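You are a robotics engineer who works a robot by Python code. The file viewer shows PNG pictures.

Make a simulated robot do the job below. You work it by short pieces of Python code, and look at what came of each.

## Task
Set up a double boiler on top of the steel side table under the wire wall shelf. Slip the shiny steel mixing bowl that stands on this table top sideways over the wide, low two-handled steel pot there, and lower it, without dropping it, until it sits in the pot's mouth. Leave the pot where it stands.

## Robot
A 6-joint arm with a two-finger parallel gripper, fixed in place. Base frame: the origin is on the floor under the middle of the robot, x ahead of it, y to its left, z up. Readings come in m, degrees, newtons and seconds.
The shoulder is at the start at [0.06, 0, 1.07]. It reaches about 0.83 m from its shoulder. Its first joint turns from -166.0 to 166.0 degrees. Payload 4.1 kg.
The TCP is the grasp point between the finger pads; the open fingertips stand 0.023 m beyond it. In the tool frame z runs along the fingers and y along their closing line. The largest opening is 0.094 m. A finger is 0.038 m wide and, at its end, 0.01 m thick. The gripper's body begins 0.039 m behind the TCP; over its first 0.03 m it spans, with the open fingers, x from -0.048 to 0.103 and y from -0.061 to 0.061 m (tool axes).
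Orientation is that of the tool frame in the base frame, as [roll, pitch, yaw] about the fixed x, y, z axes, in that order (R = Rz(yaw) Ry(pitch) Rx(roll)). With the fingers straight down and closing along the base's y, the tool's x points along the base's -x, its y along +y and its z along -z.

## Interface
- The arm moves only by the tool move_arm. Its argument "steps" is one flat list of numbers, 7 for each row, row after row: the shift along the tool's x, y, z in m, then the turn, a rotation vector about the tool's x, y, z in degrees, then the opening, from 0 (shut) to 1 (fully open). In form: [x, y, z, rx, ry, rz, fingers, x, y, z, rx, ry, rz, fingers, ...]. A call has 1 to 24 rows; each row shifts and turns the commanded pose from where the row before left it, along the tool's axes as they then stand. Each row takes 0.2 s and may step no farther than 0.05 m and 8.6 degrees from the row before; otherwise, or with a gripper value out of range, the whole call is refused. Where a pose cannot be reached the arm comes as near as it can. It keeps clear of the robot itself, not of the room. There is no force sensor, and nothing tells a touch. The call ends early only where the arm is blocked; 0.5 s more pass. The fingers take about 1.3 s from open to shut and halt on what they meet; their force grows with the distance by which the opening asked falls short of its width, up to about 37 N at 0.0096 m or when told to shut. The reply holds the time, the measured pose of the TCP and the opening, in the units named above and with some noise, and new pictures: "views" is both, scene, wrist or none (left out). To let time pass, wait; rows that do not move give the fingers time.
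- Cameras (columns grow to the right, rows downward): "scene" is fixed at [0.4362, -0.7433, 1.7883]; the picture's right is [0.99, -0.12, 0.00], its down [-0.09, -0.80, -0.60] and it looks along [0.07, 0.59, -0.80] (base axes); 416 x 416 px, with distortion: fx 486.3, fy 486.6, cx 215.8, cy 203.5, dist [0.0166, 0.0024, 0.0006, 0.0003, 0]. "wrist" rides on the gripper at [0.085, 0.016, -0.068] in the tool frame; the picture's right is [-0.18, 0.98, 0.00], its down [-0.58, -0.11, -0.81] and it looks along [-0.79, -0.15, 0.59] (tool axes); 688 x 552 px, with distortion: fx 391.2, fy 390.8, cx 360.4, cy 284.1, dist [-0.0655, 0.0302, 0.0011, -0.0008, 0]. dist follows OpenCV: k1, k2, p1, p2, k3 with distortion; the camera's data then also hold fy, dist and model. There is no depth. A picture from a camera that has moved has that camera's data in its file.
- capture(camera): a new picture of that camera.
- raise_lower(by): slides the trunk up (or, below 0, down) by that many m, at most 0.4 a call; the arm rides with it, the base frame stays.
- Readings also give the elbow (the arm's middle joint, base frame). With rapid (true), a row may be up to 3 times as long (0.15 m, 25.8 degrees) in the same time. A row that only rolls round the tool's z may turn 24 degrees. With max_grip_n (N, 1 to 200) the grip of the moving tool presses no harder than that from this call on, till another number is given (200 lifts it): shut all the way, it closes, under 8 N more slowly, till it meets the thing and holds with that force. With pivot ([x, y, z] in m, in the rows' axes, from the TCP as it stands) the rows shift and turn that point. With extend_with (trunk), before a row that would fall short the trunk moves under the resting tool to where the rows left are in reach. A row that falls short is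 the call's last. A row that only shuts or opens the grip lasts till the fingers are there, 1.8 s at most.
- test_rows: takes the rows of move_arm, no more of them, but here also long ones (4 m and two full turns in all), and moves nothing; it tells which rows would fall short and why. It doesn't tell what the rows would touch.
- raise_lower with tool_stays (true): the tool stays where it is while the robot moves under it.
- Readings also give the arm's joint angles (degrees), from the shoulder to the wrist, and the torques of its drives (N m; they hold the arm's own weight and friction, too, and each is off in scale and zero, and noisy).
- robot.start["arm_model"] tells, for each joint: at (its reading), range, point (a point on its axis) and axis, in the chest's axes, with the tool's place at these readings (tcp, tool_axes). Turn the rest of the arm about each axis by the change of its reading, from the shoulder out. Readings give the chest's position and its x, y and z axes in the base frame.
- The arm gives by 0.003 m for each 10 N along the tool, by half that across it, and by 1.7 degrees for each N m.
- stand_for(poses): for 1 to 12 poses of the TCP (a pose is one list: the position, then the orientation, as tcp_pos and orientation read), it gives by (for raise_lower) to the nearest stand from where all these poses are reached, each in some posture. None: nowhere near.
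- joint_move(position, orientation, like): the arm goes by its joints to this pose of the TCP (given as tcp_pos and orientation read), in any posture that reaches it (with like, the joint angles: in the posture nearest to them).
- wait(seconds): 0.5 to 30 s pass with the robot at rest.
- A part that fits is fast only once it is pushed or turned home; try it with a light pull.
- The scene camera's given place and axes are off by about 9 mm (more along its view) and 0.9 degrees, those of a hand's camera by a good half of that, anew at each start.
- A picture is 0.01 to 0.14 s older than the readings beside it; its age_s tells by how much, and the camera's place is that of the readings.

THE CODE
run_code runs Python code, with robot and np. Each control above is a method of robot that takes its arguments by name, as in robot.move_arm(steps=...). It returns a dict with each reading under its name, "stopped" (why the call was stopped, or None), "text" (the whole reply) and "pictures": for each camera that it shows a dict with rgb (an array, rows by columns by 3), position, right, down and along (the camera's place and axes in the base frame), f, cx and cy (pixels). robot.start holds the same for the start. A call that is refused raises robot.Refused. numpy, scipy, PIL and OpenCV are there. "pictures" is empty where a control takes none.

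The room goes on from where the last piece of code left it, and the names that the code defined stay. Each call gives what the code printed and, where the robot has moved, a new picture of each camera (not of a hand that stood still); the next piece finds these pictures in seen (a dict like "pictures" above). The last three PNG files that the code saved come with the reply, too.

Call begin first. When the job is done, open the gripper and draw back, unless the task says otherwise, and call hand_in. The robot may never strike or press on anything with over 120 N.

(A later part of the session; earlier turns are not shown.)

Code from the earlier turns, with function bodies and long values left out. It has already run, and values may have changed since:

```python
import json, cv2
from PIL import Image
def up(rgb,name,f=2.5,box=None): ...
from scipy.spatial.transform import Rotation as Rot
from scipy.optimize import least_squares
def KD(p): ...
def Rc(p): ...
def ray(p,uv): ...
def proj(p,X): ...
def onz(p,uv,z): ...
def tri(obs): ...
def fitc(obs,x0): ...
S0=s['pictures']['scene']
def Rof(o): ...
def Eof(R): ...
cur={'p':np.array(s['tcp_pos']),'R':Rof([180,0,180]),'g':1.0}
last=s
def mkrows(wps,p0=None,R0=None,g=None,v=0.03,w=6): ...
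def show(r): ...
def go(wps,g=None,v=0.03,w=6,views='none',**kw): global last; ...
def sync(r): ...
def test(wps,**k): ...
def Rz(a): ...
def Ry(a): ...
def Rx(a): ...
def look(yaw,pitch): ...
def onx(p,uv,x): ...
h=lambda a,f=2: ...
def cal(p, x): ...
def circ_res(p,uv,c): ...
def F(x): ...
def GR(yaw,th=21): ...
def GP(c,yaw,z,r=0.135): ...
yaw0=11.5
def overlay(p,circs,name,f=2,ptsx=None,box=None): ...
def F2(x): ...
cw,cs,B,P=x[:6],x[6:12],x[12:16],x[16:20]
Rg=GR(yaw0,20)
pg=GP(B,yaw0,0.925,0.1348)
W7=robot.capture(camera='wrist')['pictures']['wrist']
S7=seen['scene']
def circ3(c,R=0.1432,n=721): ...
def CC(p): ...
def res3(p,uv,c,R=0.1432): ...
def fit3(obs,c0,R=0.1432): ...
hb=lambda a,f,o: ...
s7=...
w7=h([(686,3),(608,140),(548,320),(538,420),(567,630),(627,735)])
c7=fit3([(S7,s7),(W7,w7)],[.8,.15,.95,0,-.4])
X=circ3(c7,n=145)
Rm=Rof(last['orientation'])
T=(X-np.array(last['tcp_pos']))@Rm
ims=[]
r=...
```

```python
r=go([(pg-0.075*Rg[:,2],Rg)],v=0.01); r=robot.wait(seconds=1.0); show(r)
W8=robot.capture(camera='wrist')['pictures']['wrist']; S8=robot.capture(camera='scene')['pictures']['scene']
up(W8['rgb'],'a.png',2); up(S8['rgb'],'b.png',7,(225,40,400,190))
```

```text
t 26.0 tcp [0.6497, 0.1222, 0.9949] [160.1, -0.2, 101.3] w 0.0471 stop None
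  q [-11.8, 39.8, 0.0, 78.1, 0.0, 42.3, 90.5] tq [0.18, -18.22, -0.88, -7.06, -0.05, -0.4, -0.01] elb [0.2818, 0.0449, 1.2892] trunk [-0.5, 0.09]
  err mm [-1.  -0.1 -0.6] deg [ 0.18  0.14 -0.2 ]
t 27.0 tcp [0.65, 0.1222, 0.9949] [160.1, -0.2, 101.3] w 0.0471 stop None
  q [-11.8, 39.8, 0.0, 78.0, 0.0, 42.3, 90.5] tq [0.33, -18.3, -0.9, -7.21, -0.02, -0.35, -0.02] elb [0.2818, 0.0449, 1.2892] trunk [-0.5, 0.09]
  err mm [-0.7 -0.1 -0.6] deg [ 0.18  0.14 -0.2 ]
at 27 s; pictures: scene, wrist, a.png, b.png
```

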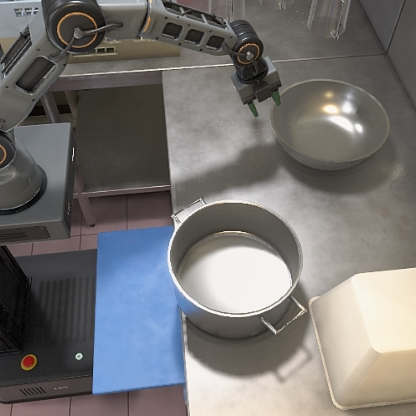

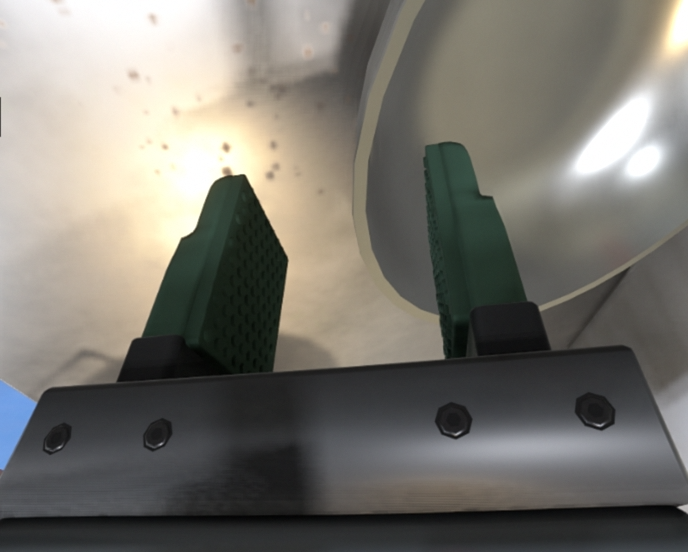

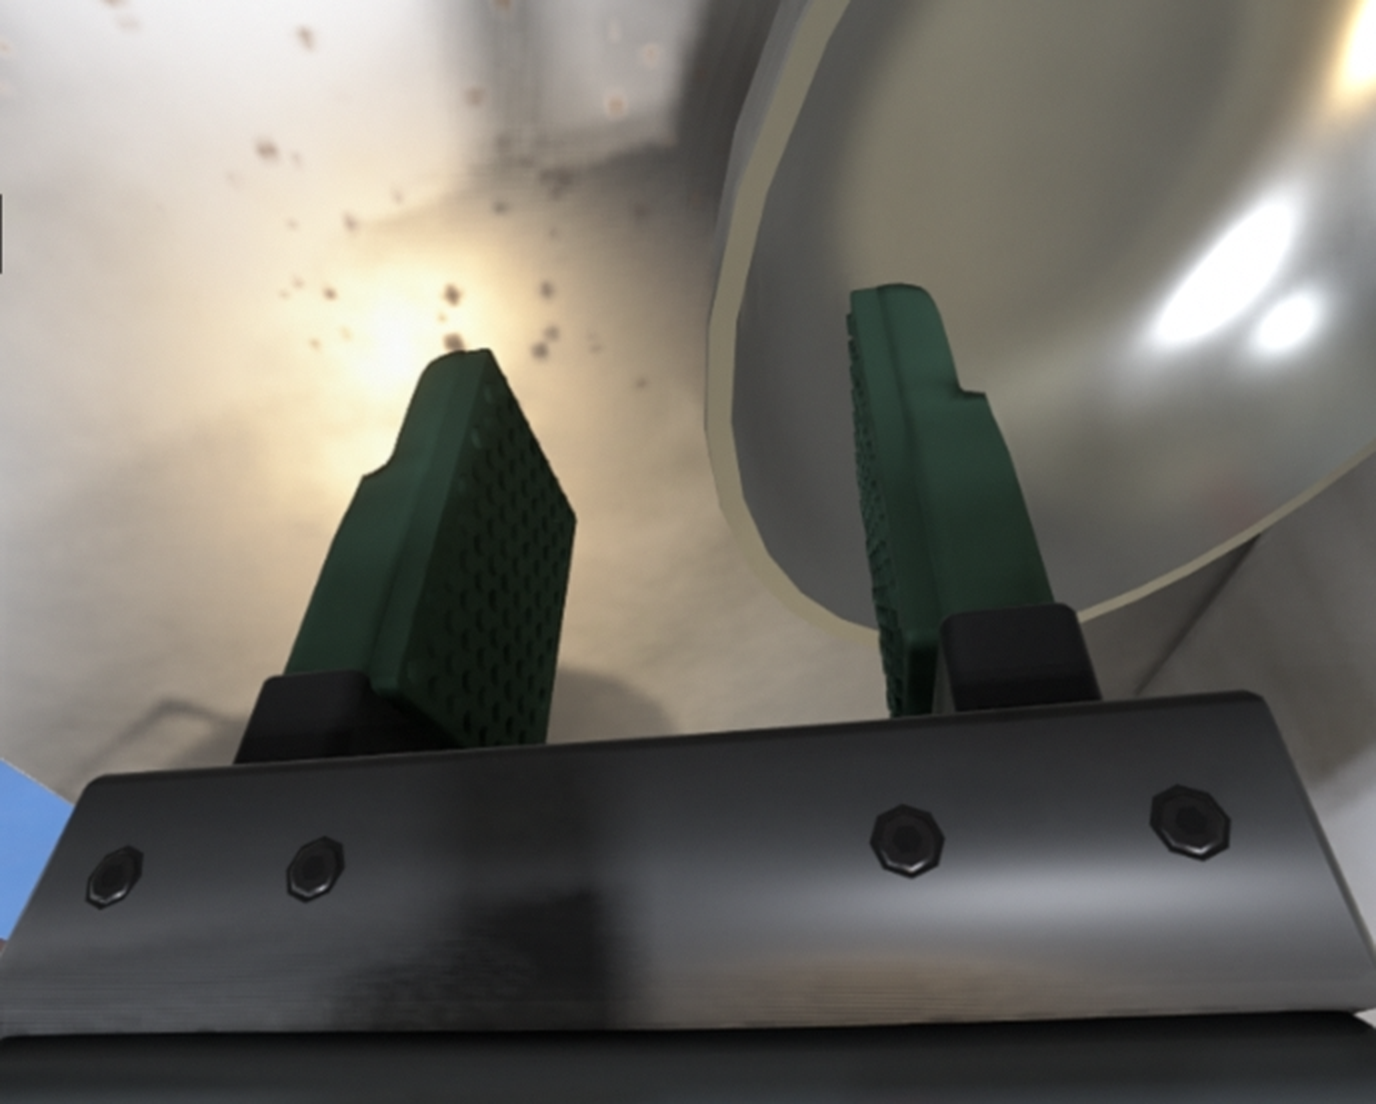

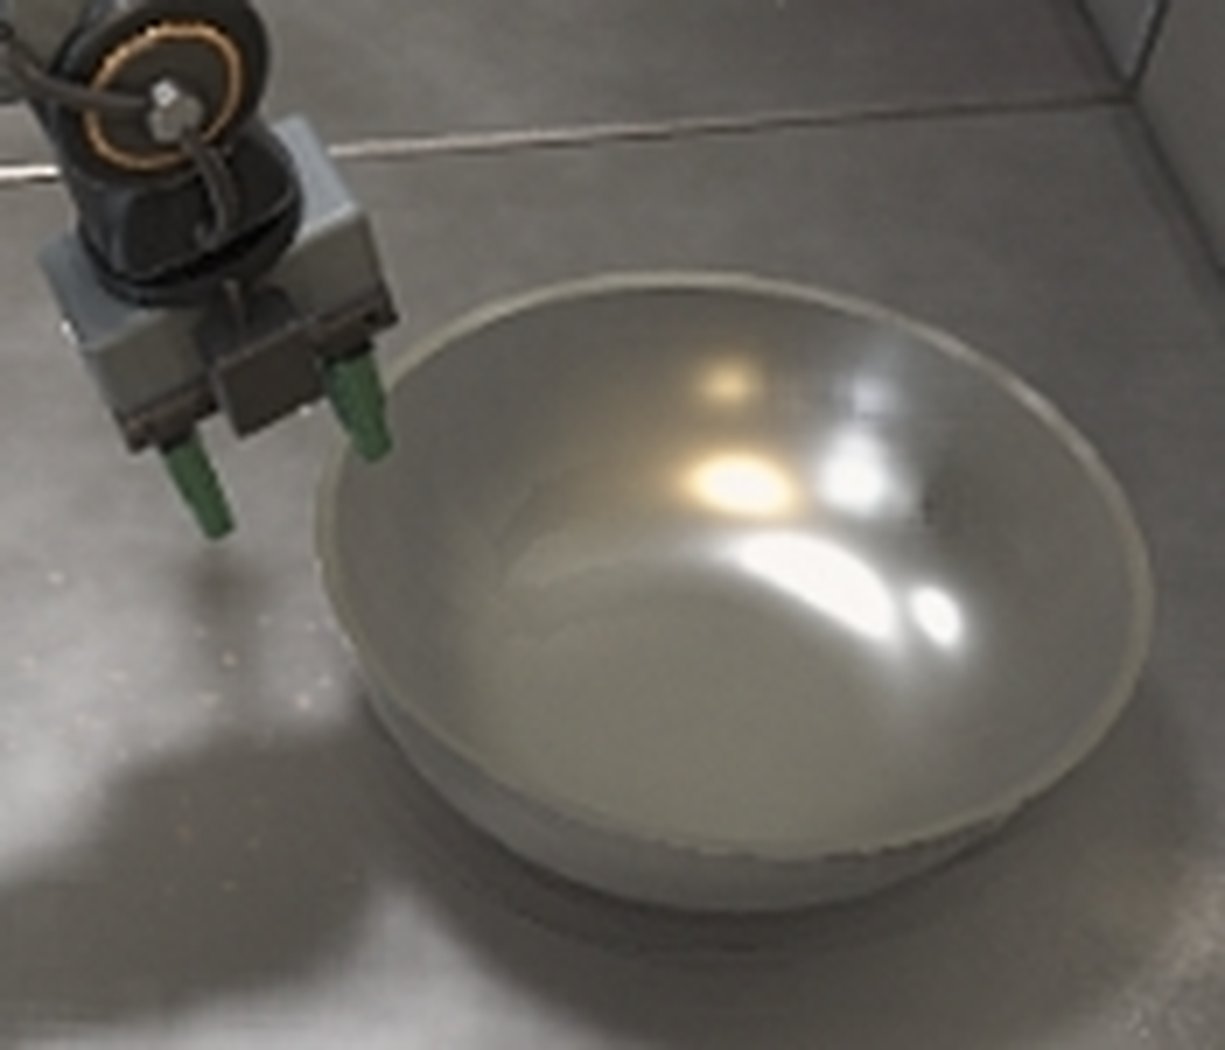

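```python
s8=hb([(315,510),(430,350),(680,270),(900,312),(1080,435),(1155,600),(1060,785),(800,858),(560,815),(390,680)],7,(225,40))
w8=h([(811,3),(738,190),(709,330),(707,420),(722,510),(755,575),(810,620),(865,643),(1100,615),(1260,535),(1372,455)])
c8=fit3([(S8,s8),(W8,w8)],[.81,.1,.94,0,0])
c8w=least_squares(lambda c:res3(W8,w8,[c[0],c[1],B[2],0,0]),[.81,.1]).x; print(c8w)
B2=np.r_[c8w,B[2],B[3]]
yaw0=np.degrees(np.arctan2(B2[1],B2[0]-0.06)); print(yaw0)
Rg=GR(yaw0,20); pg=GP(B2,yaw0,0.925,0.1348)
r=go([(pg-0.075*Rg[:,2],Rg)],v=0.012,g=0.55)
r=go([(pg-0.05*Rg[:,2],Rg)],v=0.006); robot.wait(seconds=0.5)
W9=robot.capture(camera='wrist')['pictures']['wrist']
overlay(W9,[B2],'a.png',ptsx=[pg,pg-0.015*Rg[:,2]])
```

```text
centre [0.8124 0.0969 0.9389] tilt rx,ry [ 0.2 -0.5] res [ 0.2 -0.8  0.7  0.2 -0.4  0.3  1.2 -0.1 -0.4 -2.5  0.2  0.  -0.1 -0.4
  0.5  1.  -0.6 -0.2 -0.1  0.5 -0.2]
[0.81203413 0.0981513 ]
7.435894674439979
t 28.4 tcp [0.6524, 0.0777, 0.9955] [160.1, -0.2, 97.6] w 0.0523 stop None
  q [-7.4, 38.9, 0.0, 79.4, 0.4, 41.7, 89.6] tq [-0.07, -18.48, -0.74, -6.8, -0.06, -0.25, 0.03] elb [0.2816, 0.0276, 1.2901] trunk [-0.5, 0.09]
  err mm [-0.5  0.3  0. ] deg [0.19 0.13 0.16]
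t 29.8 tcp [0.6615, 0.0796, 0.9718] [160.1, -0.2, 97.6] w 0.0523 stop None
  q [-7.4, 42.4, 0.0, 77.8, 0.4, 39.9, 89.7] tq [0.19, -19.48, -0.74, -6.77, -0.04, -0.39, -0.01] elb [0.2953, 0.0319, 1.2747] trunk [-0.5, 0.09]
  err mm [ 0.1  1.1 -0.2] deg [0.19 0.13 0.16]
at 30 s; pictures: scene, wrist, a.png
```

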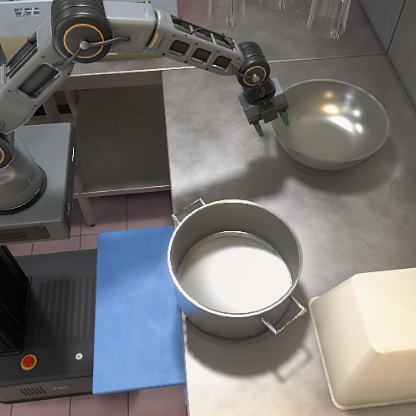

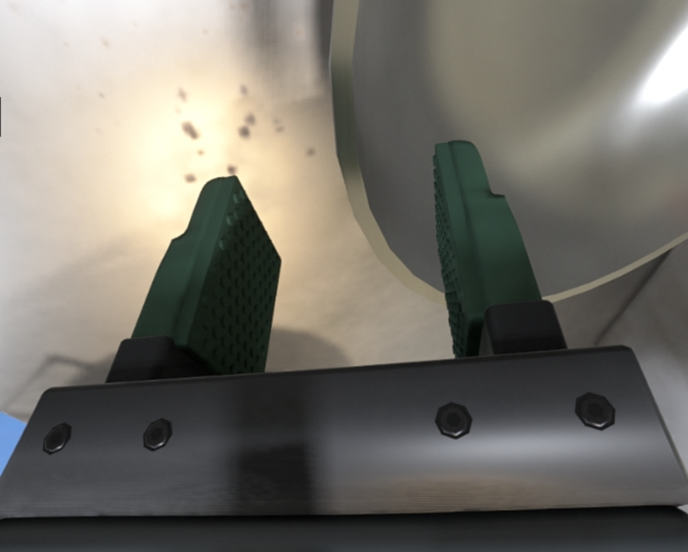

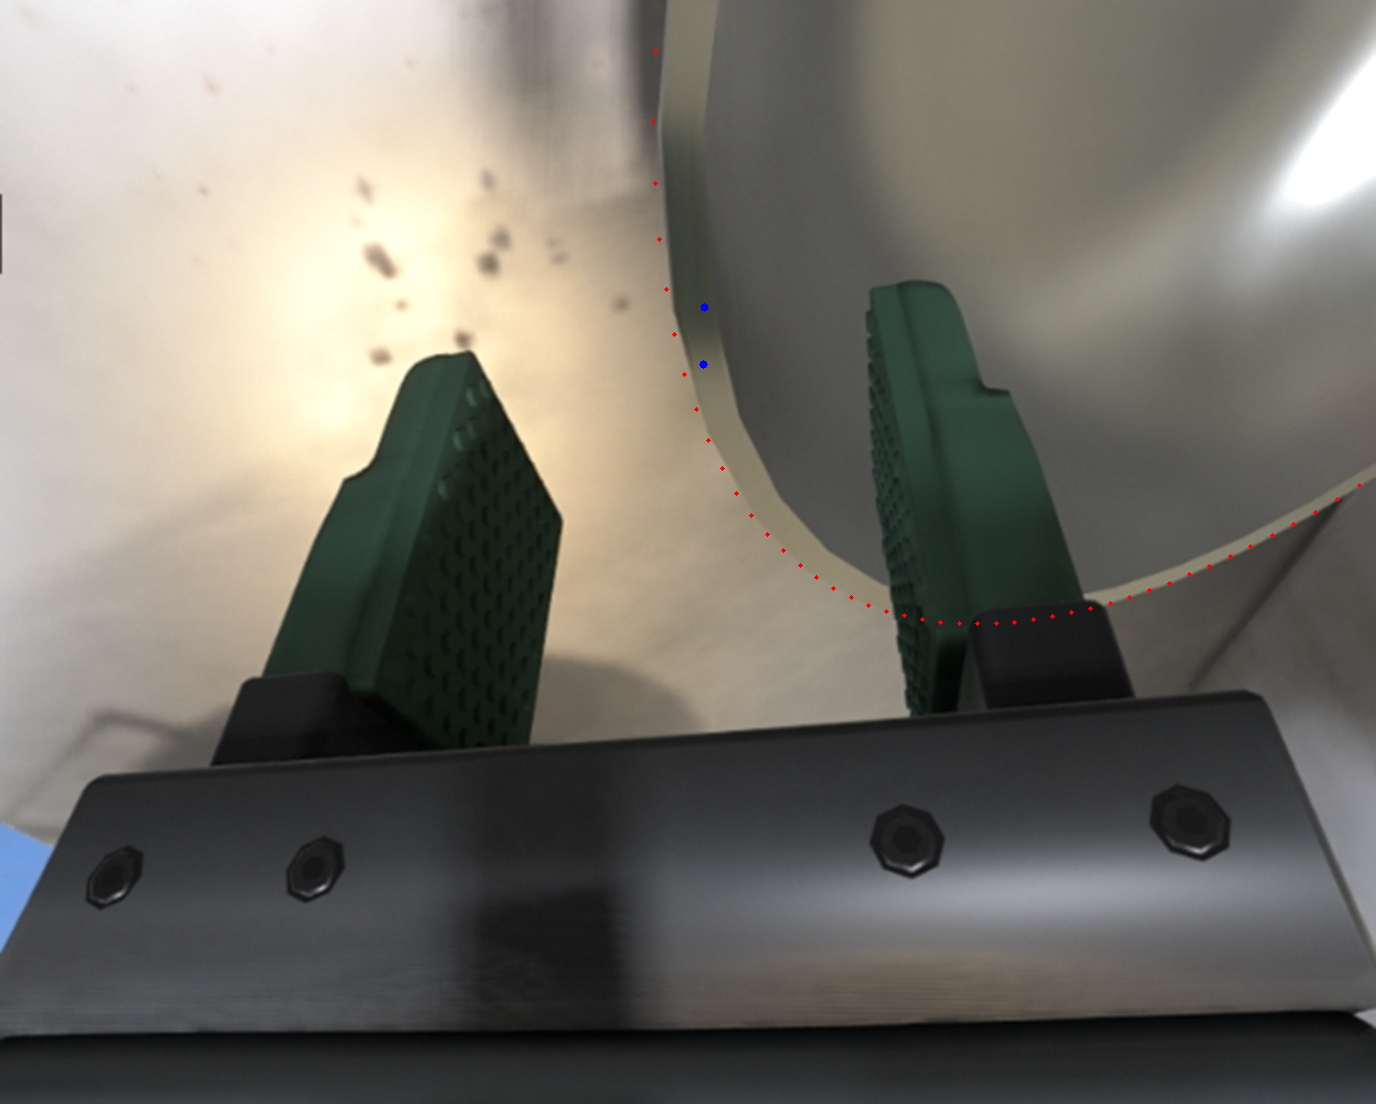

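```python
ref=np.asarray(seen['scene']['rgb']).astype(float)[75:175,345:400]
def mont(ims,name,cols=2):
    L=[np.asarray(i).astype(np.uint8) for i in ims]
    while len(L)%cols: L.append(np.zeros_like(L[0]))
    Image.fromarray(np.vstack([np.hstack(L[i:i+cols]) for i in range(0,len(L),cols)])).save(name)
ims=[]
for d in (0.04,0.03,0.02,0.01):
    r=go([(pg-d*Rg[:,2],Rg)],v=0.005,views='both')
    overlay(r['pictures']['wrist'],[B2],'t.png',f=1); ims.append(np.array(Image.open('t.png')))
    df=np.abs(cv2.GaussianBlur(np.asarray(r['pictures']['scene']['rgb']).astype(float)[75:175,345:400]-ref,(3,3),0)).mean(); print(d,df)
    if df>4: break
import os; os.remove('t.png')
mont(ims,'a.png')
```

```text
t 30.9 tcp [0.6641, 0.0794, 0.9614] [160.2, -0.2, 97.6] w 0.0523 stop None
  q [-7.4, 43.7, 0.0, 77.2, 0.4, 39.3, 89.6] tq [0.54, -19.15, -0.57, -7.22, -0.02, -0.39, -0.02] elb [0.2975, 0.0326, 1.2709] trunk [-0.5, 0.09]
  err mm [-0.7  0.5 -1.2] deg [0.17 0.22 0.16]
0.04 0.7242234848484849
t 31.7 tcp [0.6678, 0.079, 0.9523] [160.2, -0.2, 97.6] w 0.0523 stop None
  q [-7.3, 45.3, 0.0, 76.3, 0.4, 38.6, 89.5] tq [0.16, -19.73, -0.64, -6.82, 0.05, -0.4, -0.05] elb [0.3043, 0.0329, 1.2657] trunk [-0.5, 0.09]
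  err mm [-0.4 -0.4 -0.9] deg [0.17 0.22 0.16]
0.03 0.8186174242424242
t 32.5 tcp [0.6722, 0.081, 0.9431] [160.1, -0.2, 97.6] w 0.0523 stop None
  q [-7.4, 46.7, 0.0, 75.3, 0.4, 38.1, 89.6] tq [0.01, -18.97, -0.76, -7.15, -0.03, -0.26, 0.03] elb [0.311, 0.0332, 1.2579] trunk [-0.5, 0.09]
  err mm [ 0.6  1.2 -0.7] deg [0.19 0.13 0.16]
0.02 0.8827045454545455
t 33.4 tcp [0.6754, 0.0811, 0.9336] [160.1, -0.2, 97.6] w 0.0523 stop None
  q [-7.5, 48.0, 0.0, 74.6, 0.4, 37.5, 89.7] tq [0.12, -19.04, -0.68, -6.82, 0.0, -0.38, 0.02] elb [0.3153, 0.0331, 1.2509] trunk [-0.5, 0.09]
  err mm [ 0.4  0.8 -0.8] deg [0.19 0.13 0.16]
0.01 0.8523484848484848
at 33 s; pictures: scene, wrist, a.png
```

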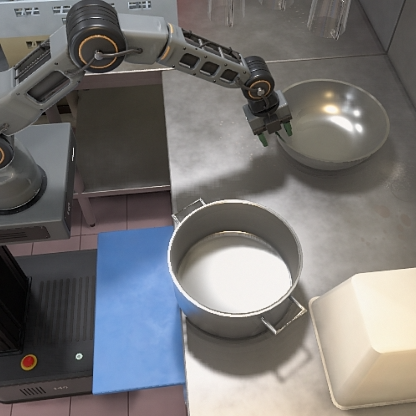

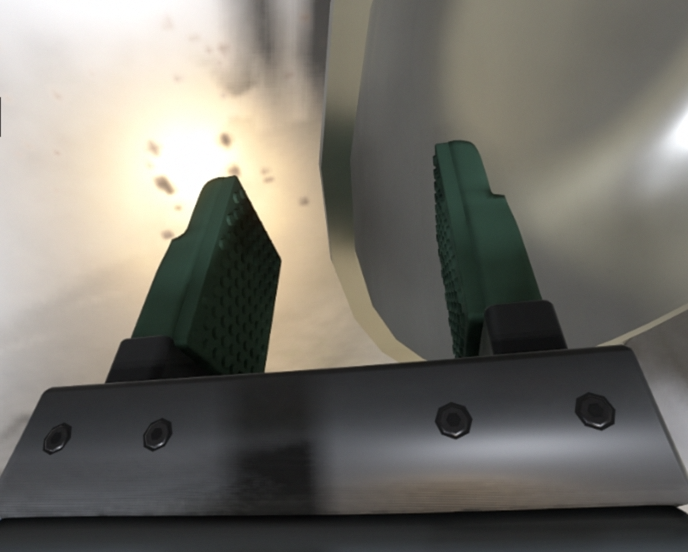

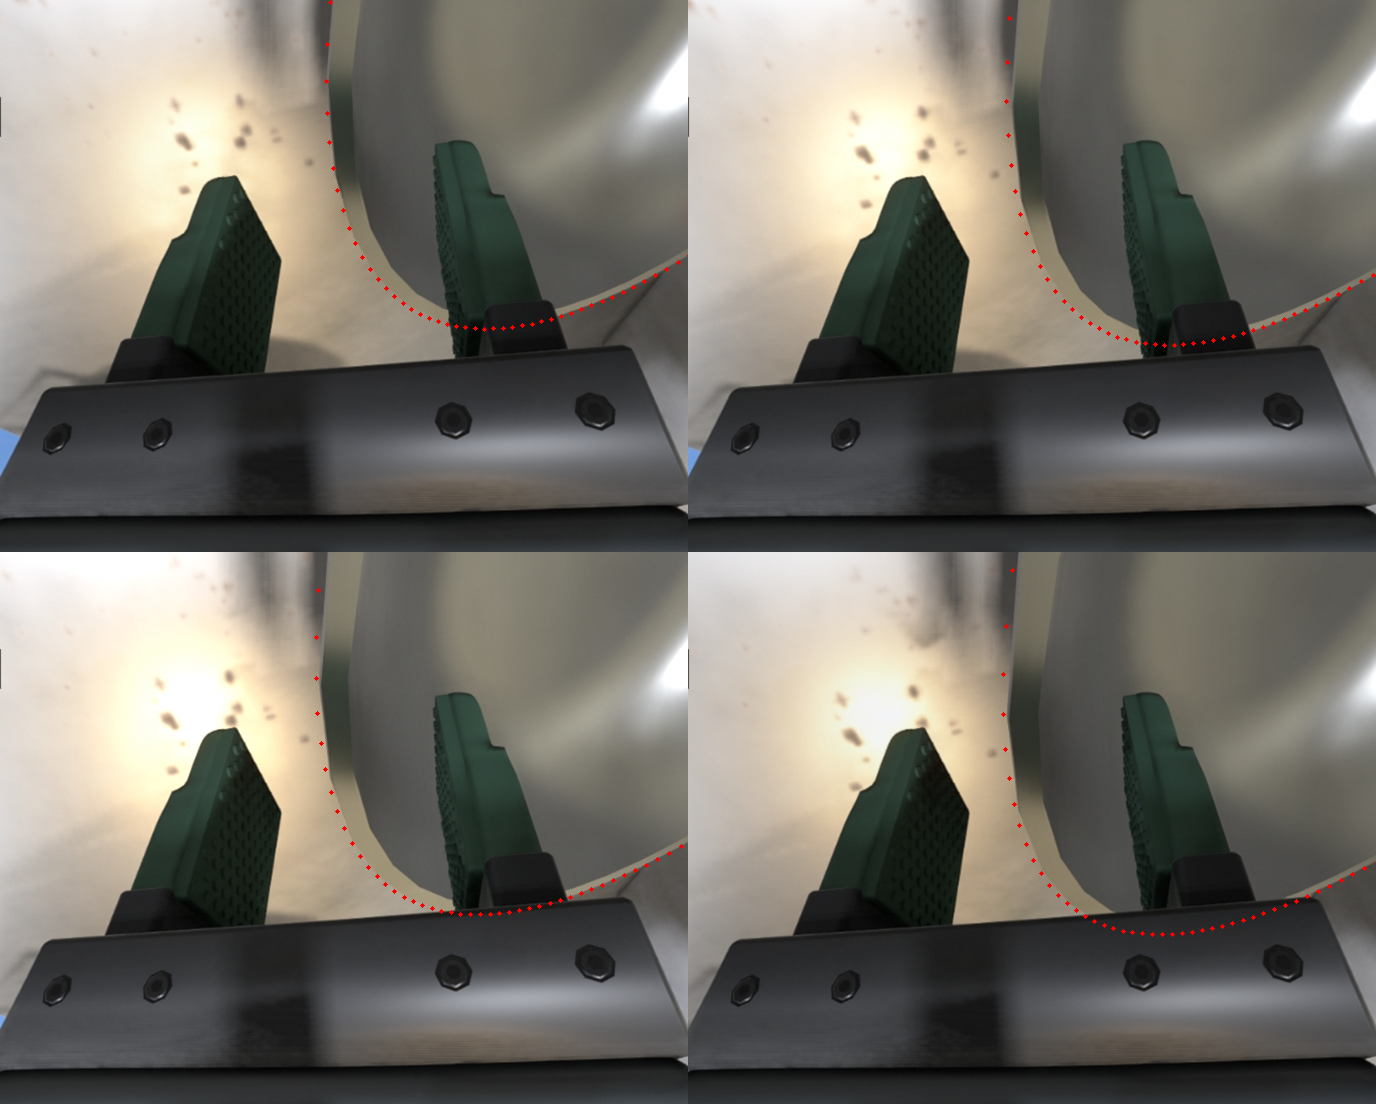

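```python
r=go([(pg+np.array([0.0005,0,0.0005]),Rg)],v=0.004,views='both')
df=np.abs(cv2.GaussianBlur(np.asarray(r['pictures']['scene']['rgb']).astype(float)[75:175,345:400]-ref,(3,3),0)).mean(); print(df)
def grip(g,n=3,**k):
    global last
    cur['g']=g
    r=robot.move_arm(steps=[0,0,0,0,0,0,g]*n,**k); last=r; show(r); return r
if df<4:
    grip(0.38); r=grip(0.22,views='both')
    overlay(r['pictures']['wrist'],[B2],'a.png')
```

```text
t 34.4 tcp [0.6799, 0.0817, 0.9245] [160.1, -0.2, 97.6] w 0.0523 stop None
  q [-7.4, 49.7, 0.0, 73.3, 0.4, 37.2, 89.6] tq [0.35, -19.52, -0.64, -6.99, 0.0, -0.26, -0.01] elb [0.3181, 0.0335, 1.2431] trunk [-0.5, 0.09]
  err mm [ 1.  1. -1.] deg [0.19 0.13 0.16]
1.0872234848484847
t 35.5 tcp [0.6798, 0.0818, 0.9244] [160.0, -0.2, 97.1] w 0.0362 stop None
  q [-7.5, 49.7, 0.0, 73.3, 0.1, 37.2, 90.4] tq [0.28, -19.67, -0.81, -6.75, 0.0, -0.3, -0.02] elb [0.3181, 0.0335, 1.2431] trunk [-0.5, 0.09]
  err mm [ 0.9  1.1 -1.1] deg [ 0.2   0.03 -0.34]
t 36.7 tcp [0.68, 0.0819, 0.9245] [160.0, -0.2, 97.0] w 0.0214 stop None
  q [-7.5, 49.7, 0.0, 73.3, 0.1, 37.2, 90.4] tq [0.46, -19.38, -0.66, -6.22, -0.05, -0.18, -0.03] elb [0.3181, 0.0335, 1.2431] trunk [-0.5, 0.09]
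  err mm [ 1.1  1.2 -1. ] deg [ 0.2   0.03 -0.44]
at 37 s; pictures: scene, wrist, a.png
```

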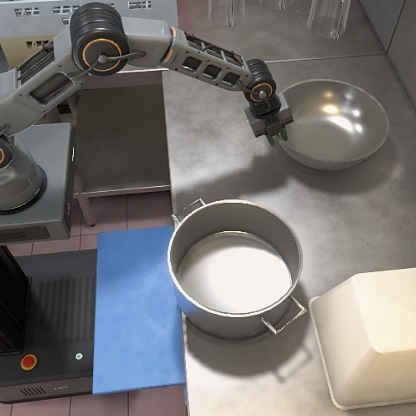

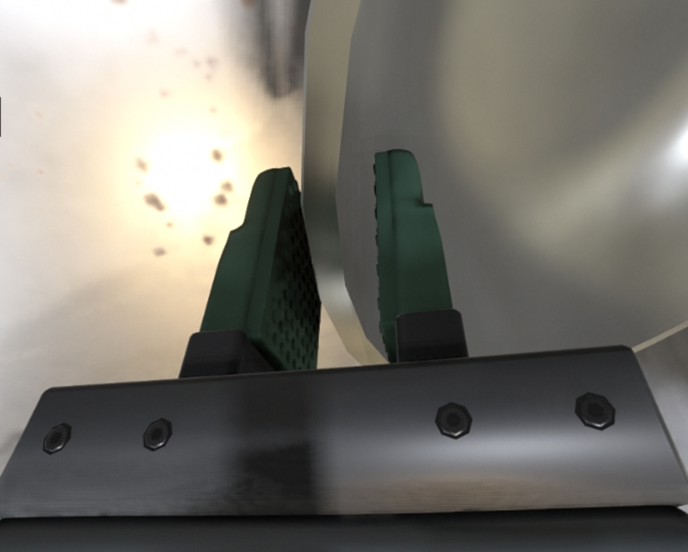

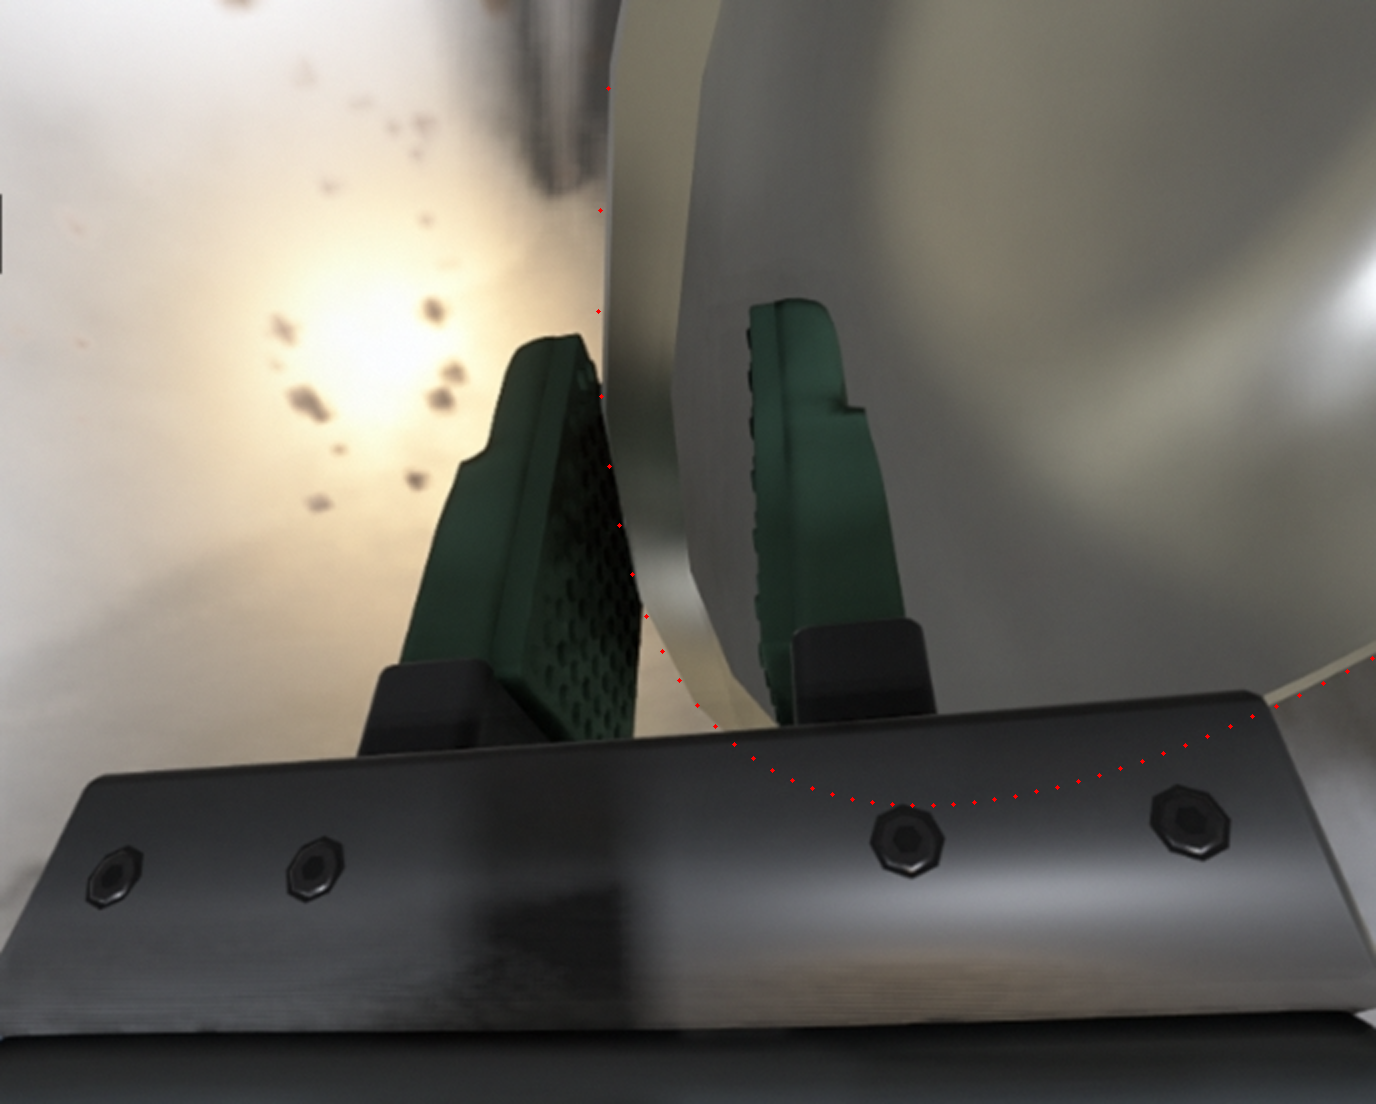

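```python
grip(0.13); r=grip(0.0,n=5,views='both')
W10=r['pictures']['wrist'];S10=r['pictures']['scene']
overlay(W10,[B2],'a.png'); overlay(S10,[B2],'b.png',f=7,box=(225,40,400,190))
```

```text
t 37.9 tcp [0.6803, 0.0819, 0.9249] [159.9, -0.4, 97.2] w 0.0128 stop None
  q [-7.4, 49.6, 0.0, 73.3, 0.3, 37.1, 90.0] tq [0.08, -18.72, -0.76, -5.57, -0.03, 0.03, -0.06] elb [0.3195, 0.0326, 1.2441] trunk [-0.5, 0.09]
  err mm [ 1.4  1.2 -0.6] deg [ 0.41 -0.05 -0.24]
t 39.5 tcp [0.6791, 0.0813, 0.9249] [159.1, -0.4, 97.1] w 0.0081 stop None
  q [-7.4, 49.4, 0.0, 74.0, 0.5, 35.8, 90.1] tq [-0.52, -18.22, -0.66, -5.57, -0.13, 0.25, -0.18] elb [0.3166, 0.0341, 1.2489] trunk [-0.5, 0.09]
  err mm [ 0.2  0.6 -0.6] deg [ 0.51 -0.84 -0.34]
at 40 s; pictures: scene, wrist, a.png, b.png
```

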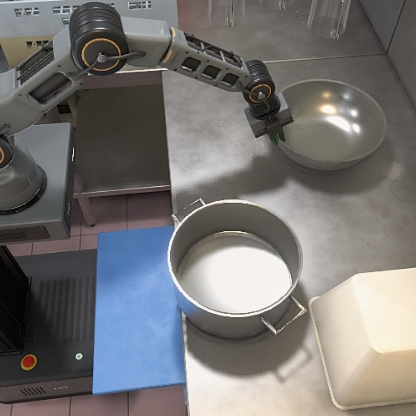

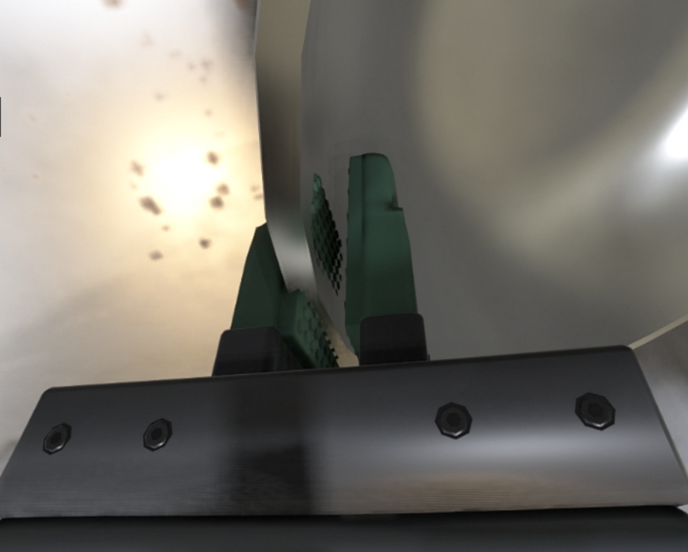

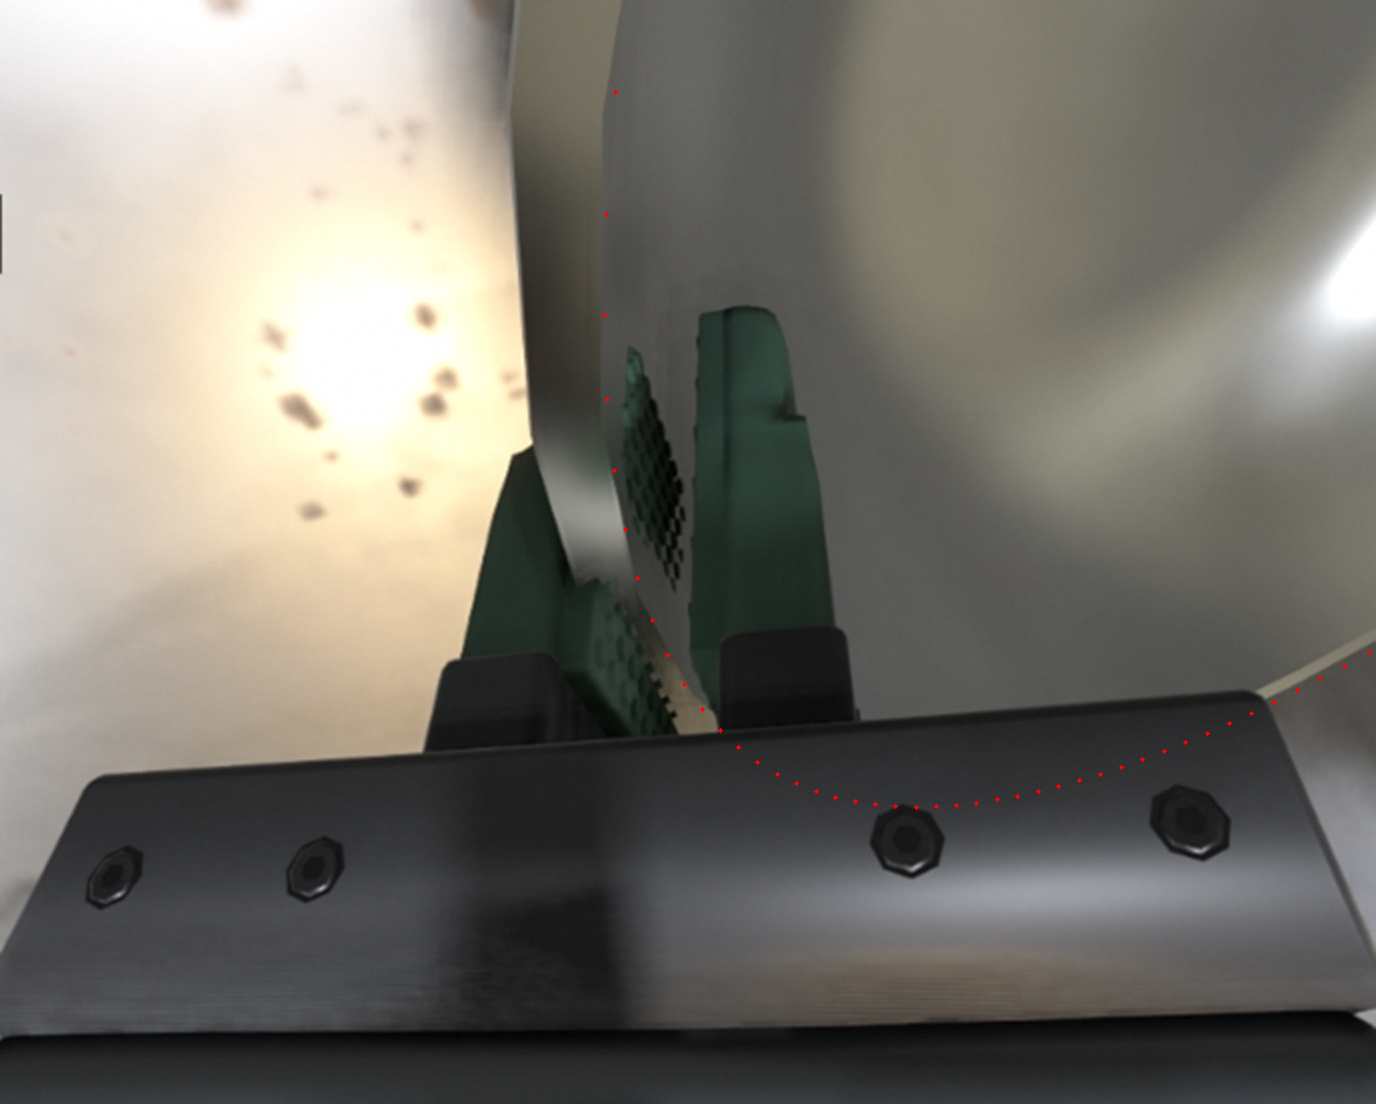

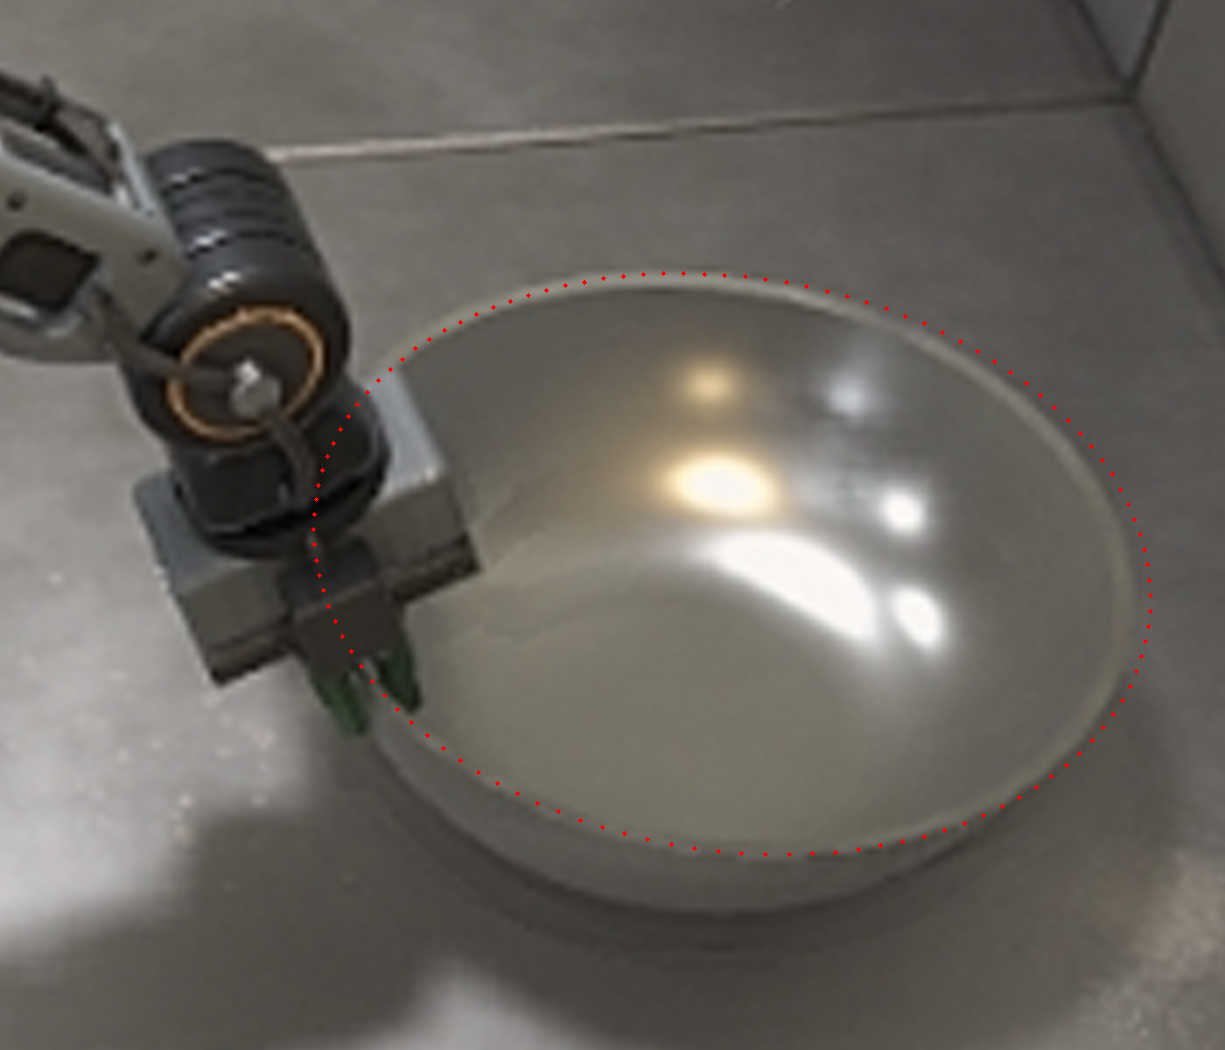

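```python
r=go([(pg+np.array([0,0,0.04]),Rg)],v=0.005); r=robot.wait(seconds=1.0); show(r); last=r
W11=robot.capture(camera='wrist')['pictures']['wrist']; S11=robot.capture(camera='scene')['pictures']['scene']
up(W11['rgb'],'a.png',2); up(S11['rgb'],'b.png',7,(225,40,400,190))
```

```text
t 41.6 tcp [0.6778, 0.0813, 0.9643] [160.5, 0.0, 97.3] w 0.0078 stop None
  q [-7.5, 46.1, 0.0, 72.5, 0.0, 41.8, 90.3] tq [0.21, -22.55, -0.79, -8.58, -0.02, -1.05, -0.01] elb [0.311, 0.0357, 1.261] trunk [-0.5, 0.09]
  err mm [-0.6  0.6 -0.7] deg [-0.06  0.5  -0.14]
t 42.6 tcp [0.6777, 0.0814, 0.9642] [160.5, 0.0, 97.3] w 0.0078 stop None
  q [-7.5, 46.1, 0.0, 72.5, 0.0, 41.8, 90.2] tq [0.39, -21.79, -0.67, -8.67, 0.02, -0.97, 0.0] elb [0.3065, 0.0322, 1.2611] trunk [-0.5, 0.09]
  err mm [-0.7  0.7 -0.8] deg [-0.06  0.5  -0.14]
at 43 s; pictures: scene, wrist, a.png, b.png
```

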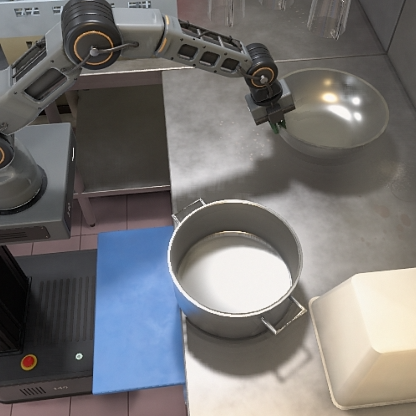

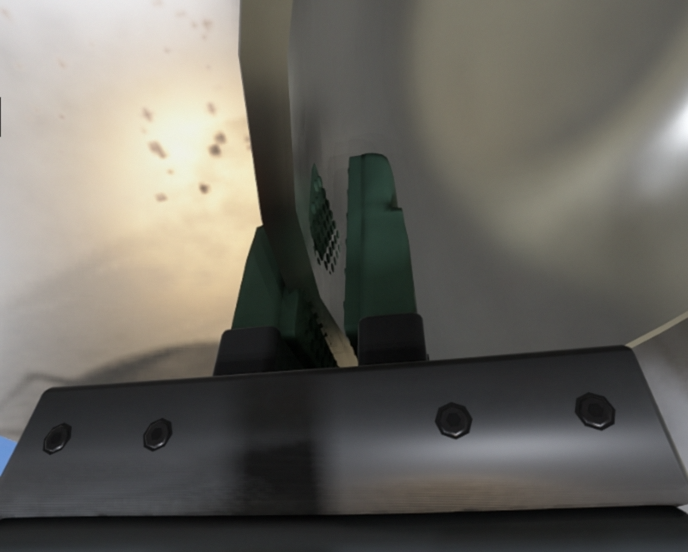

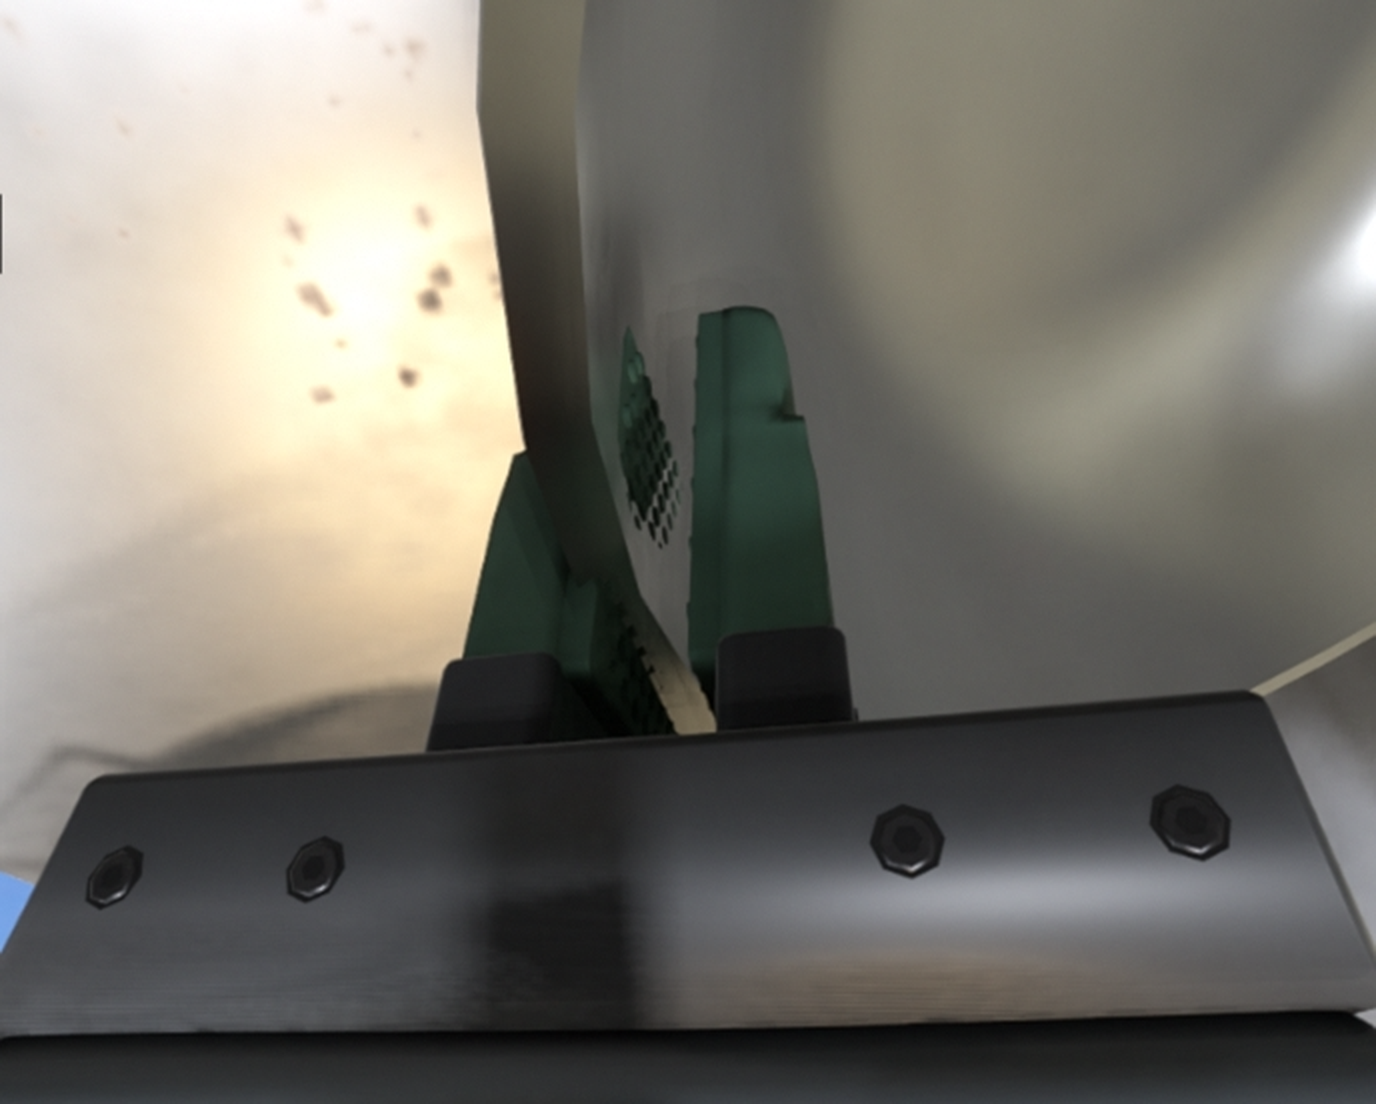

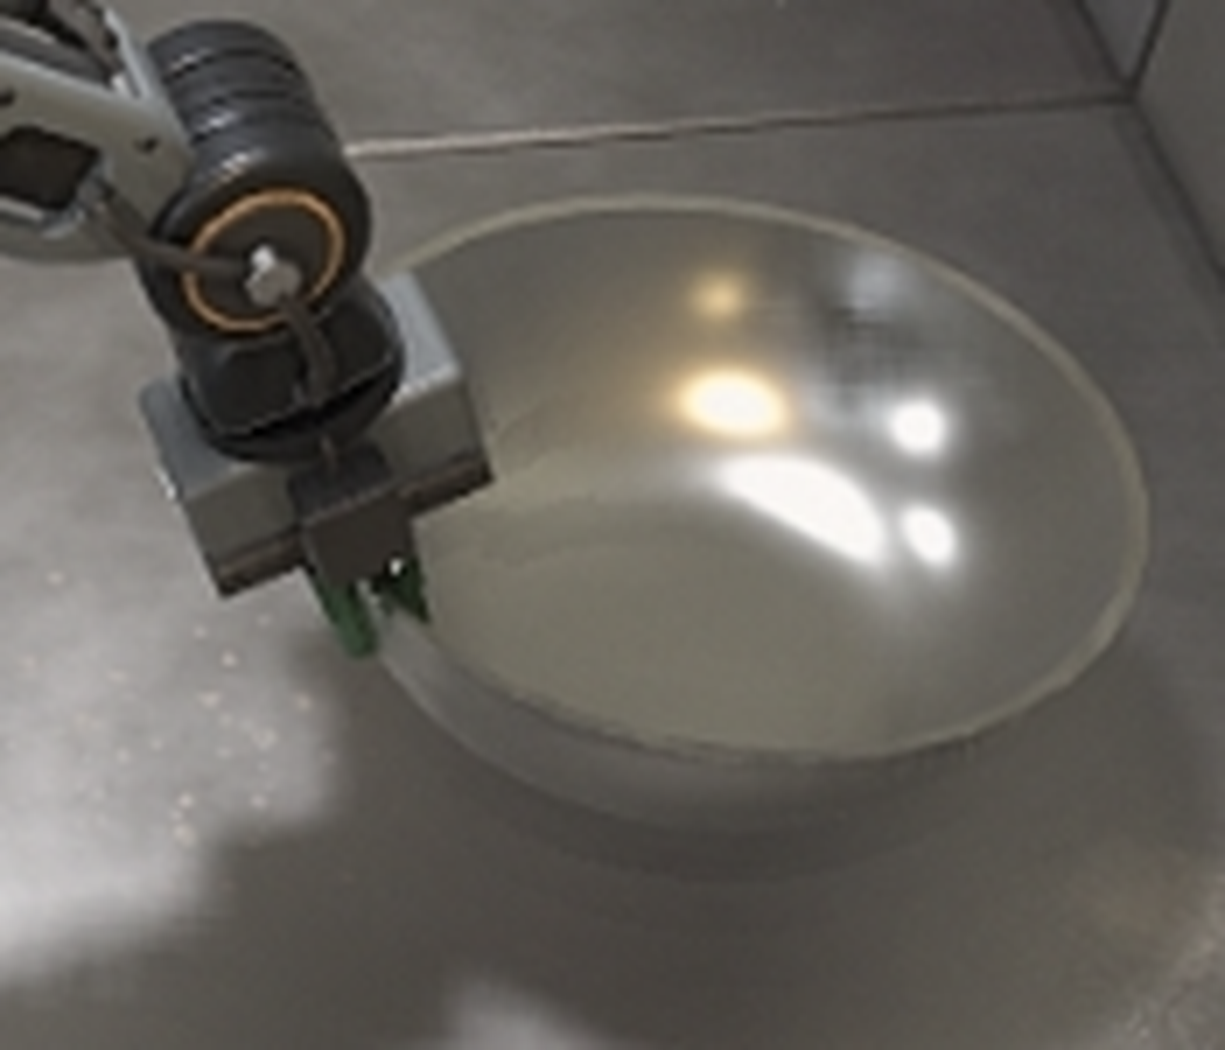

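```python
s11=hb([(400,255),(520,210),(660,193),(850,222),(1050,330),(1148,510),(1080,675),(850,758),(650,745),(500,688)],7,(225,40))
w11=h([(480,5),(477,105),(500,280),(523,445),(1275,691),(1372,637)])
c11=fit3([(S11,s11),(W11,w11)],[.806,.1,.975,0,0])
Rm=Rof(last['orientation']); pm=np.array(last['tcp_pos'])
cT=Rm.T@(c11[:3]-pm); nT=Rm.T@Rot.from_rotvec([c11[3],c11[4],0]).as_matrix()[:,2]; print(cT,nT)
r=go([(pg+np.array([-0.01,0,0.165]),Rg)],v=0.012); r=robot.wait(seconds=1.0); show(r); last=r
W12=robot.capture(camera='wrist')['pictures']['wrist']; S12=robot.capture(camera='scene')['pictures']['scene']
def held(r=None):
    r=r or last; Rm=Rof(r['orientation']); c=np.array(r['tcp_pos'])+Rm@cT; n=Rm@nT
    return np.r_[c,-np.arcsin(n[1]),np.arcsin(n[0])]
def ov3(p,cl,name,f=2,box=None):
    q=CC(p); im=cv2.resize(np.asarray(p['rgb']).astype(np.uint8),None,fx=f,fy=f,interpolation=cv2.INTER_CUBIC)
    for (c,R),col in zip(cl,[(255,0,0),(0,0,255),(0,200,0)]):
        X=circ3(c,R,100); cc=(X-q['position'])@Rc(q).T; X=X[(cc[:,2]>0.01)&(np.hypot(cc[:,0],cc[:,1])<1.3*cc[:,2])]
        if len(X):
            for u in proj(q,X): cv2.circle(im,(int((u[0]+.5)*f),int((u[1]+.5)*f)),2,col,-1)
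    I=Image.fromarray(im)
    if box: I=I.crop([int(b*f) for b in box])
    I.save(name)
PC=(np.r_[P[:3],0,0],P[3])
print(held())
ov3(W12,[(held(),.1432)],'a.png'); ov3(S12,[(held(),.1432),PC],'b.png',f=3)
```

```text
centre [0.8044 0.1051 0.9748] tilt rx,ry [-1.1  1.8] res [ 0.5 -0.2 -0.   0.   0.2  0.1  1.3  0.4  0.2 -0.4 -0.2  2.3 -2.7  0.2
  0.2 -0.1]
[0.0074213  0.12478243 0.03298607] [ 0.01567173  0.36595419 -0.9305009 ]
t 45.2 tcp [0.6677, 0.0811, 1.0895] [160.4, 0.0, 97.3] w 0.0078 stop None
  q [-7.6, 37.0, 0.0, 66.1, 0.0, 57.2, 90.3] tq [0.2, -20.44, -0.7, -9.37, 0.02, -1.01, -0.03] elb [0.2758, 0.027, 1.3013] trunk [-0.5, 0.09]
  err mm [-0.7  0.4 -0.5] deg [-0.05  0.4  -0.14]
t 46.2 tcp [0.6677, 0.0804, 1.0894] [160.5, 0.0, 97.3] w 0.0078 stop None
  q [-7.6, 37.0, 0.0, 66.2, -0.1, 57.1, 90.4] tq [0.2, -20.76, -0.66, -9.15, 0.01, -0.99, -0.01] elb [0.2758, 0.027, 1.3013] trunk [-0.5, 0.09]
  err mm [-0.7 -0.3 -0.6] deg [-0.06  0.5  -0.14]
[ 0.79435042  0.10410623  1.09995919 -0.01991145  0.03209173]
at 46 s; pictures: scene, wrist, a.png, b.png
```

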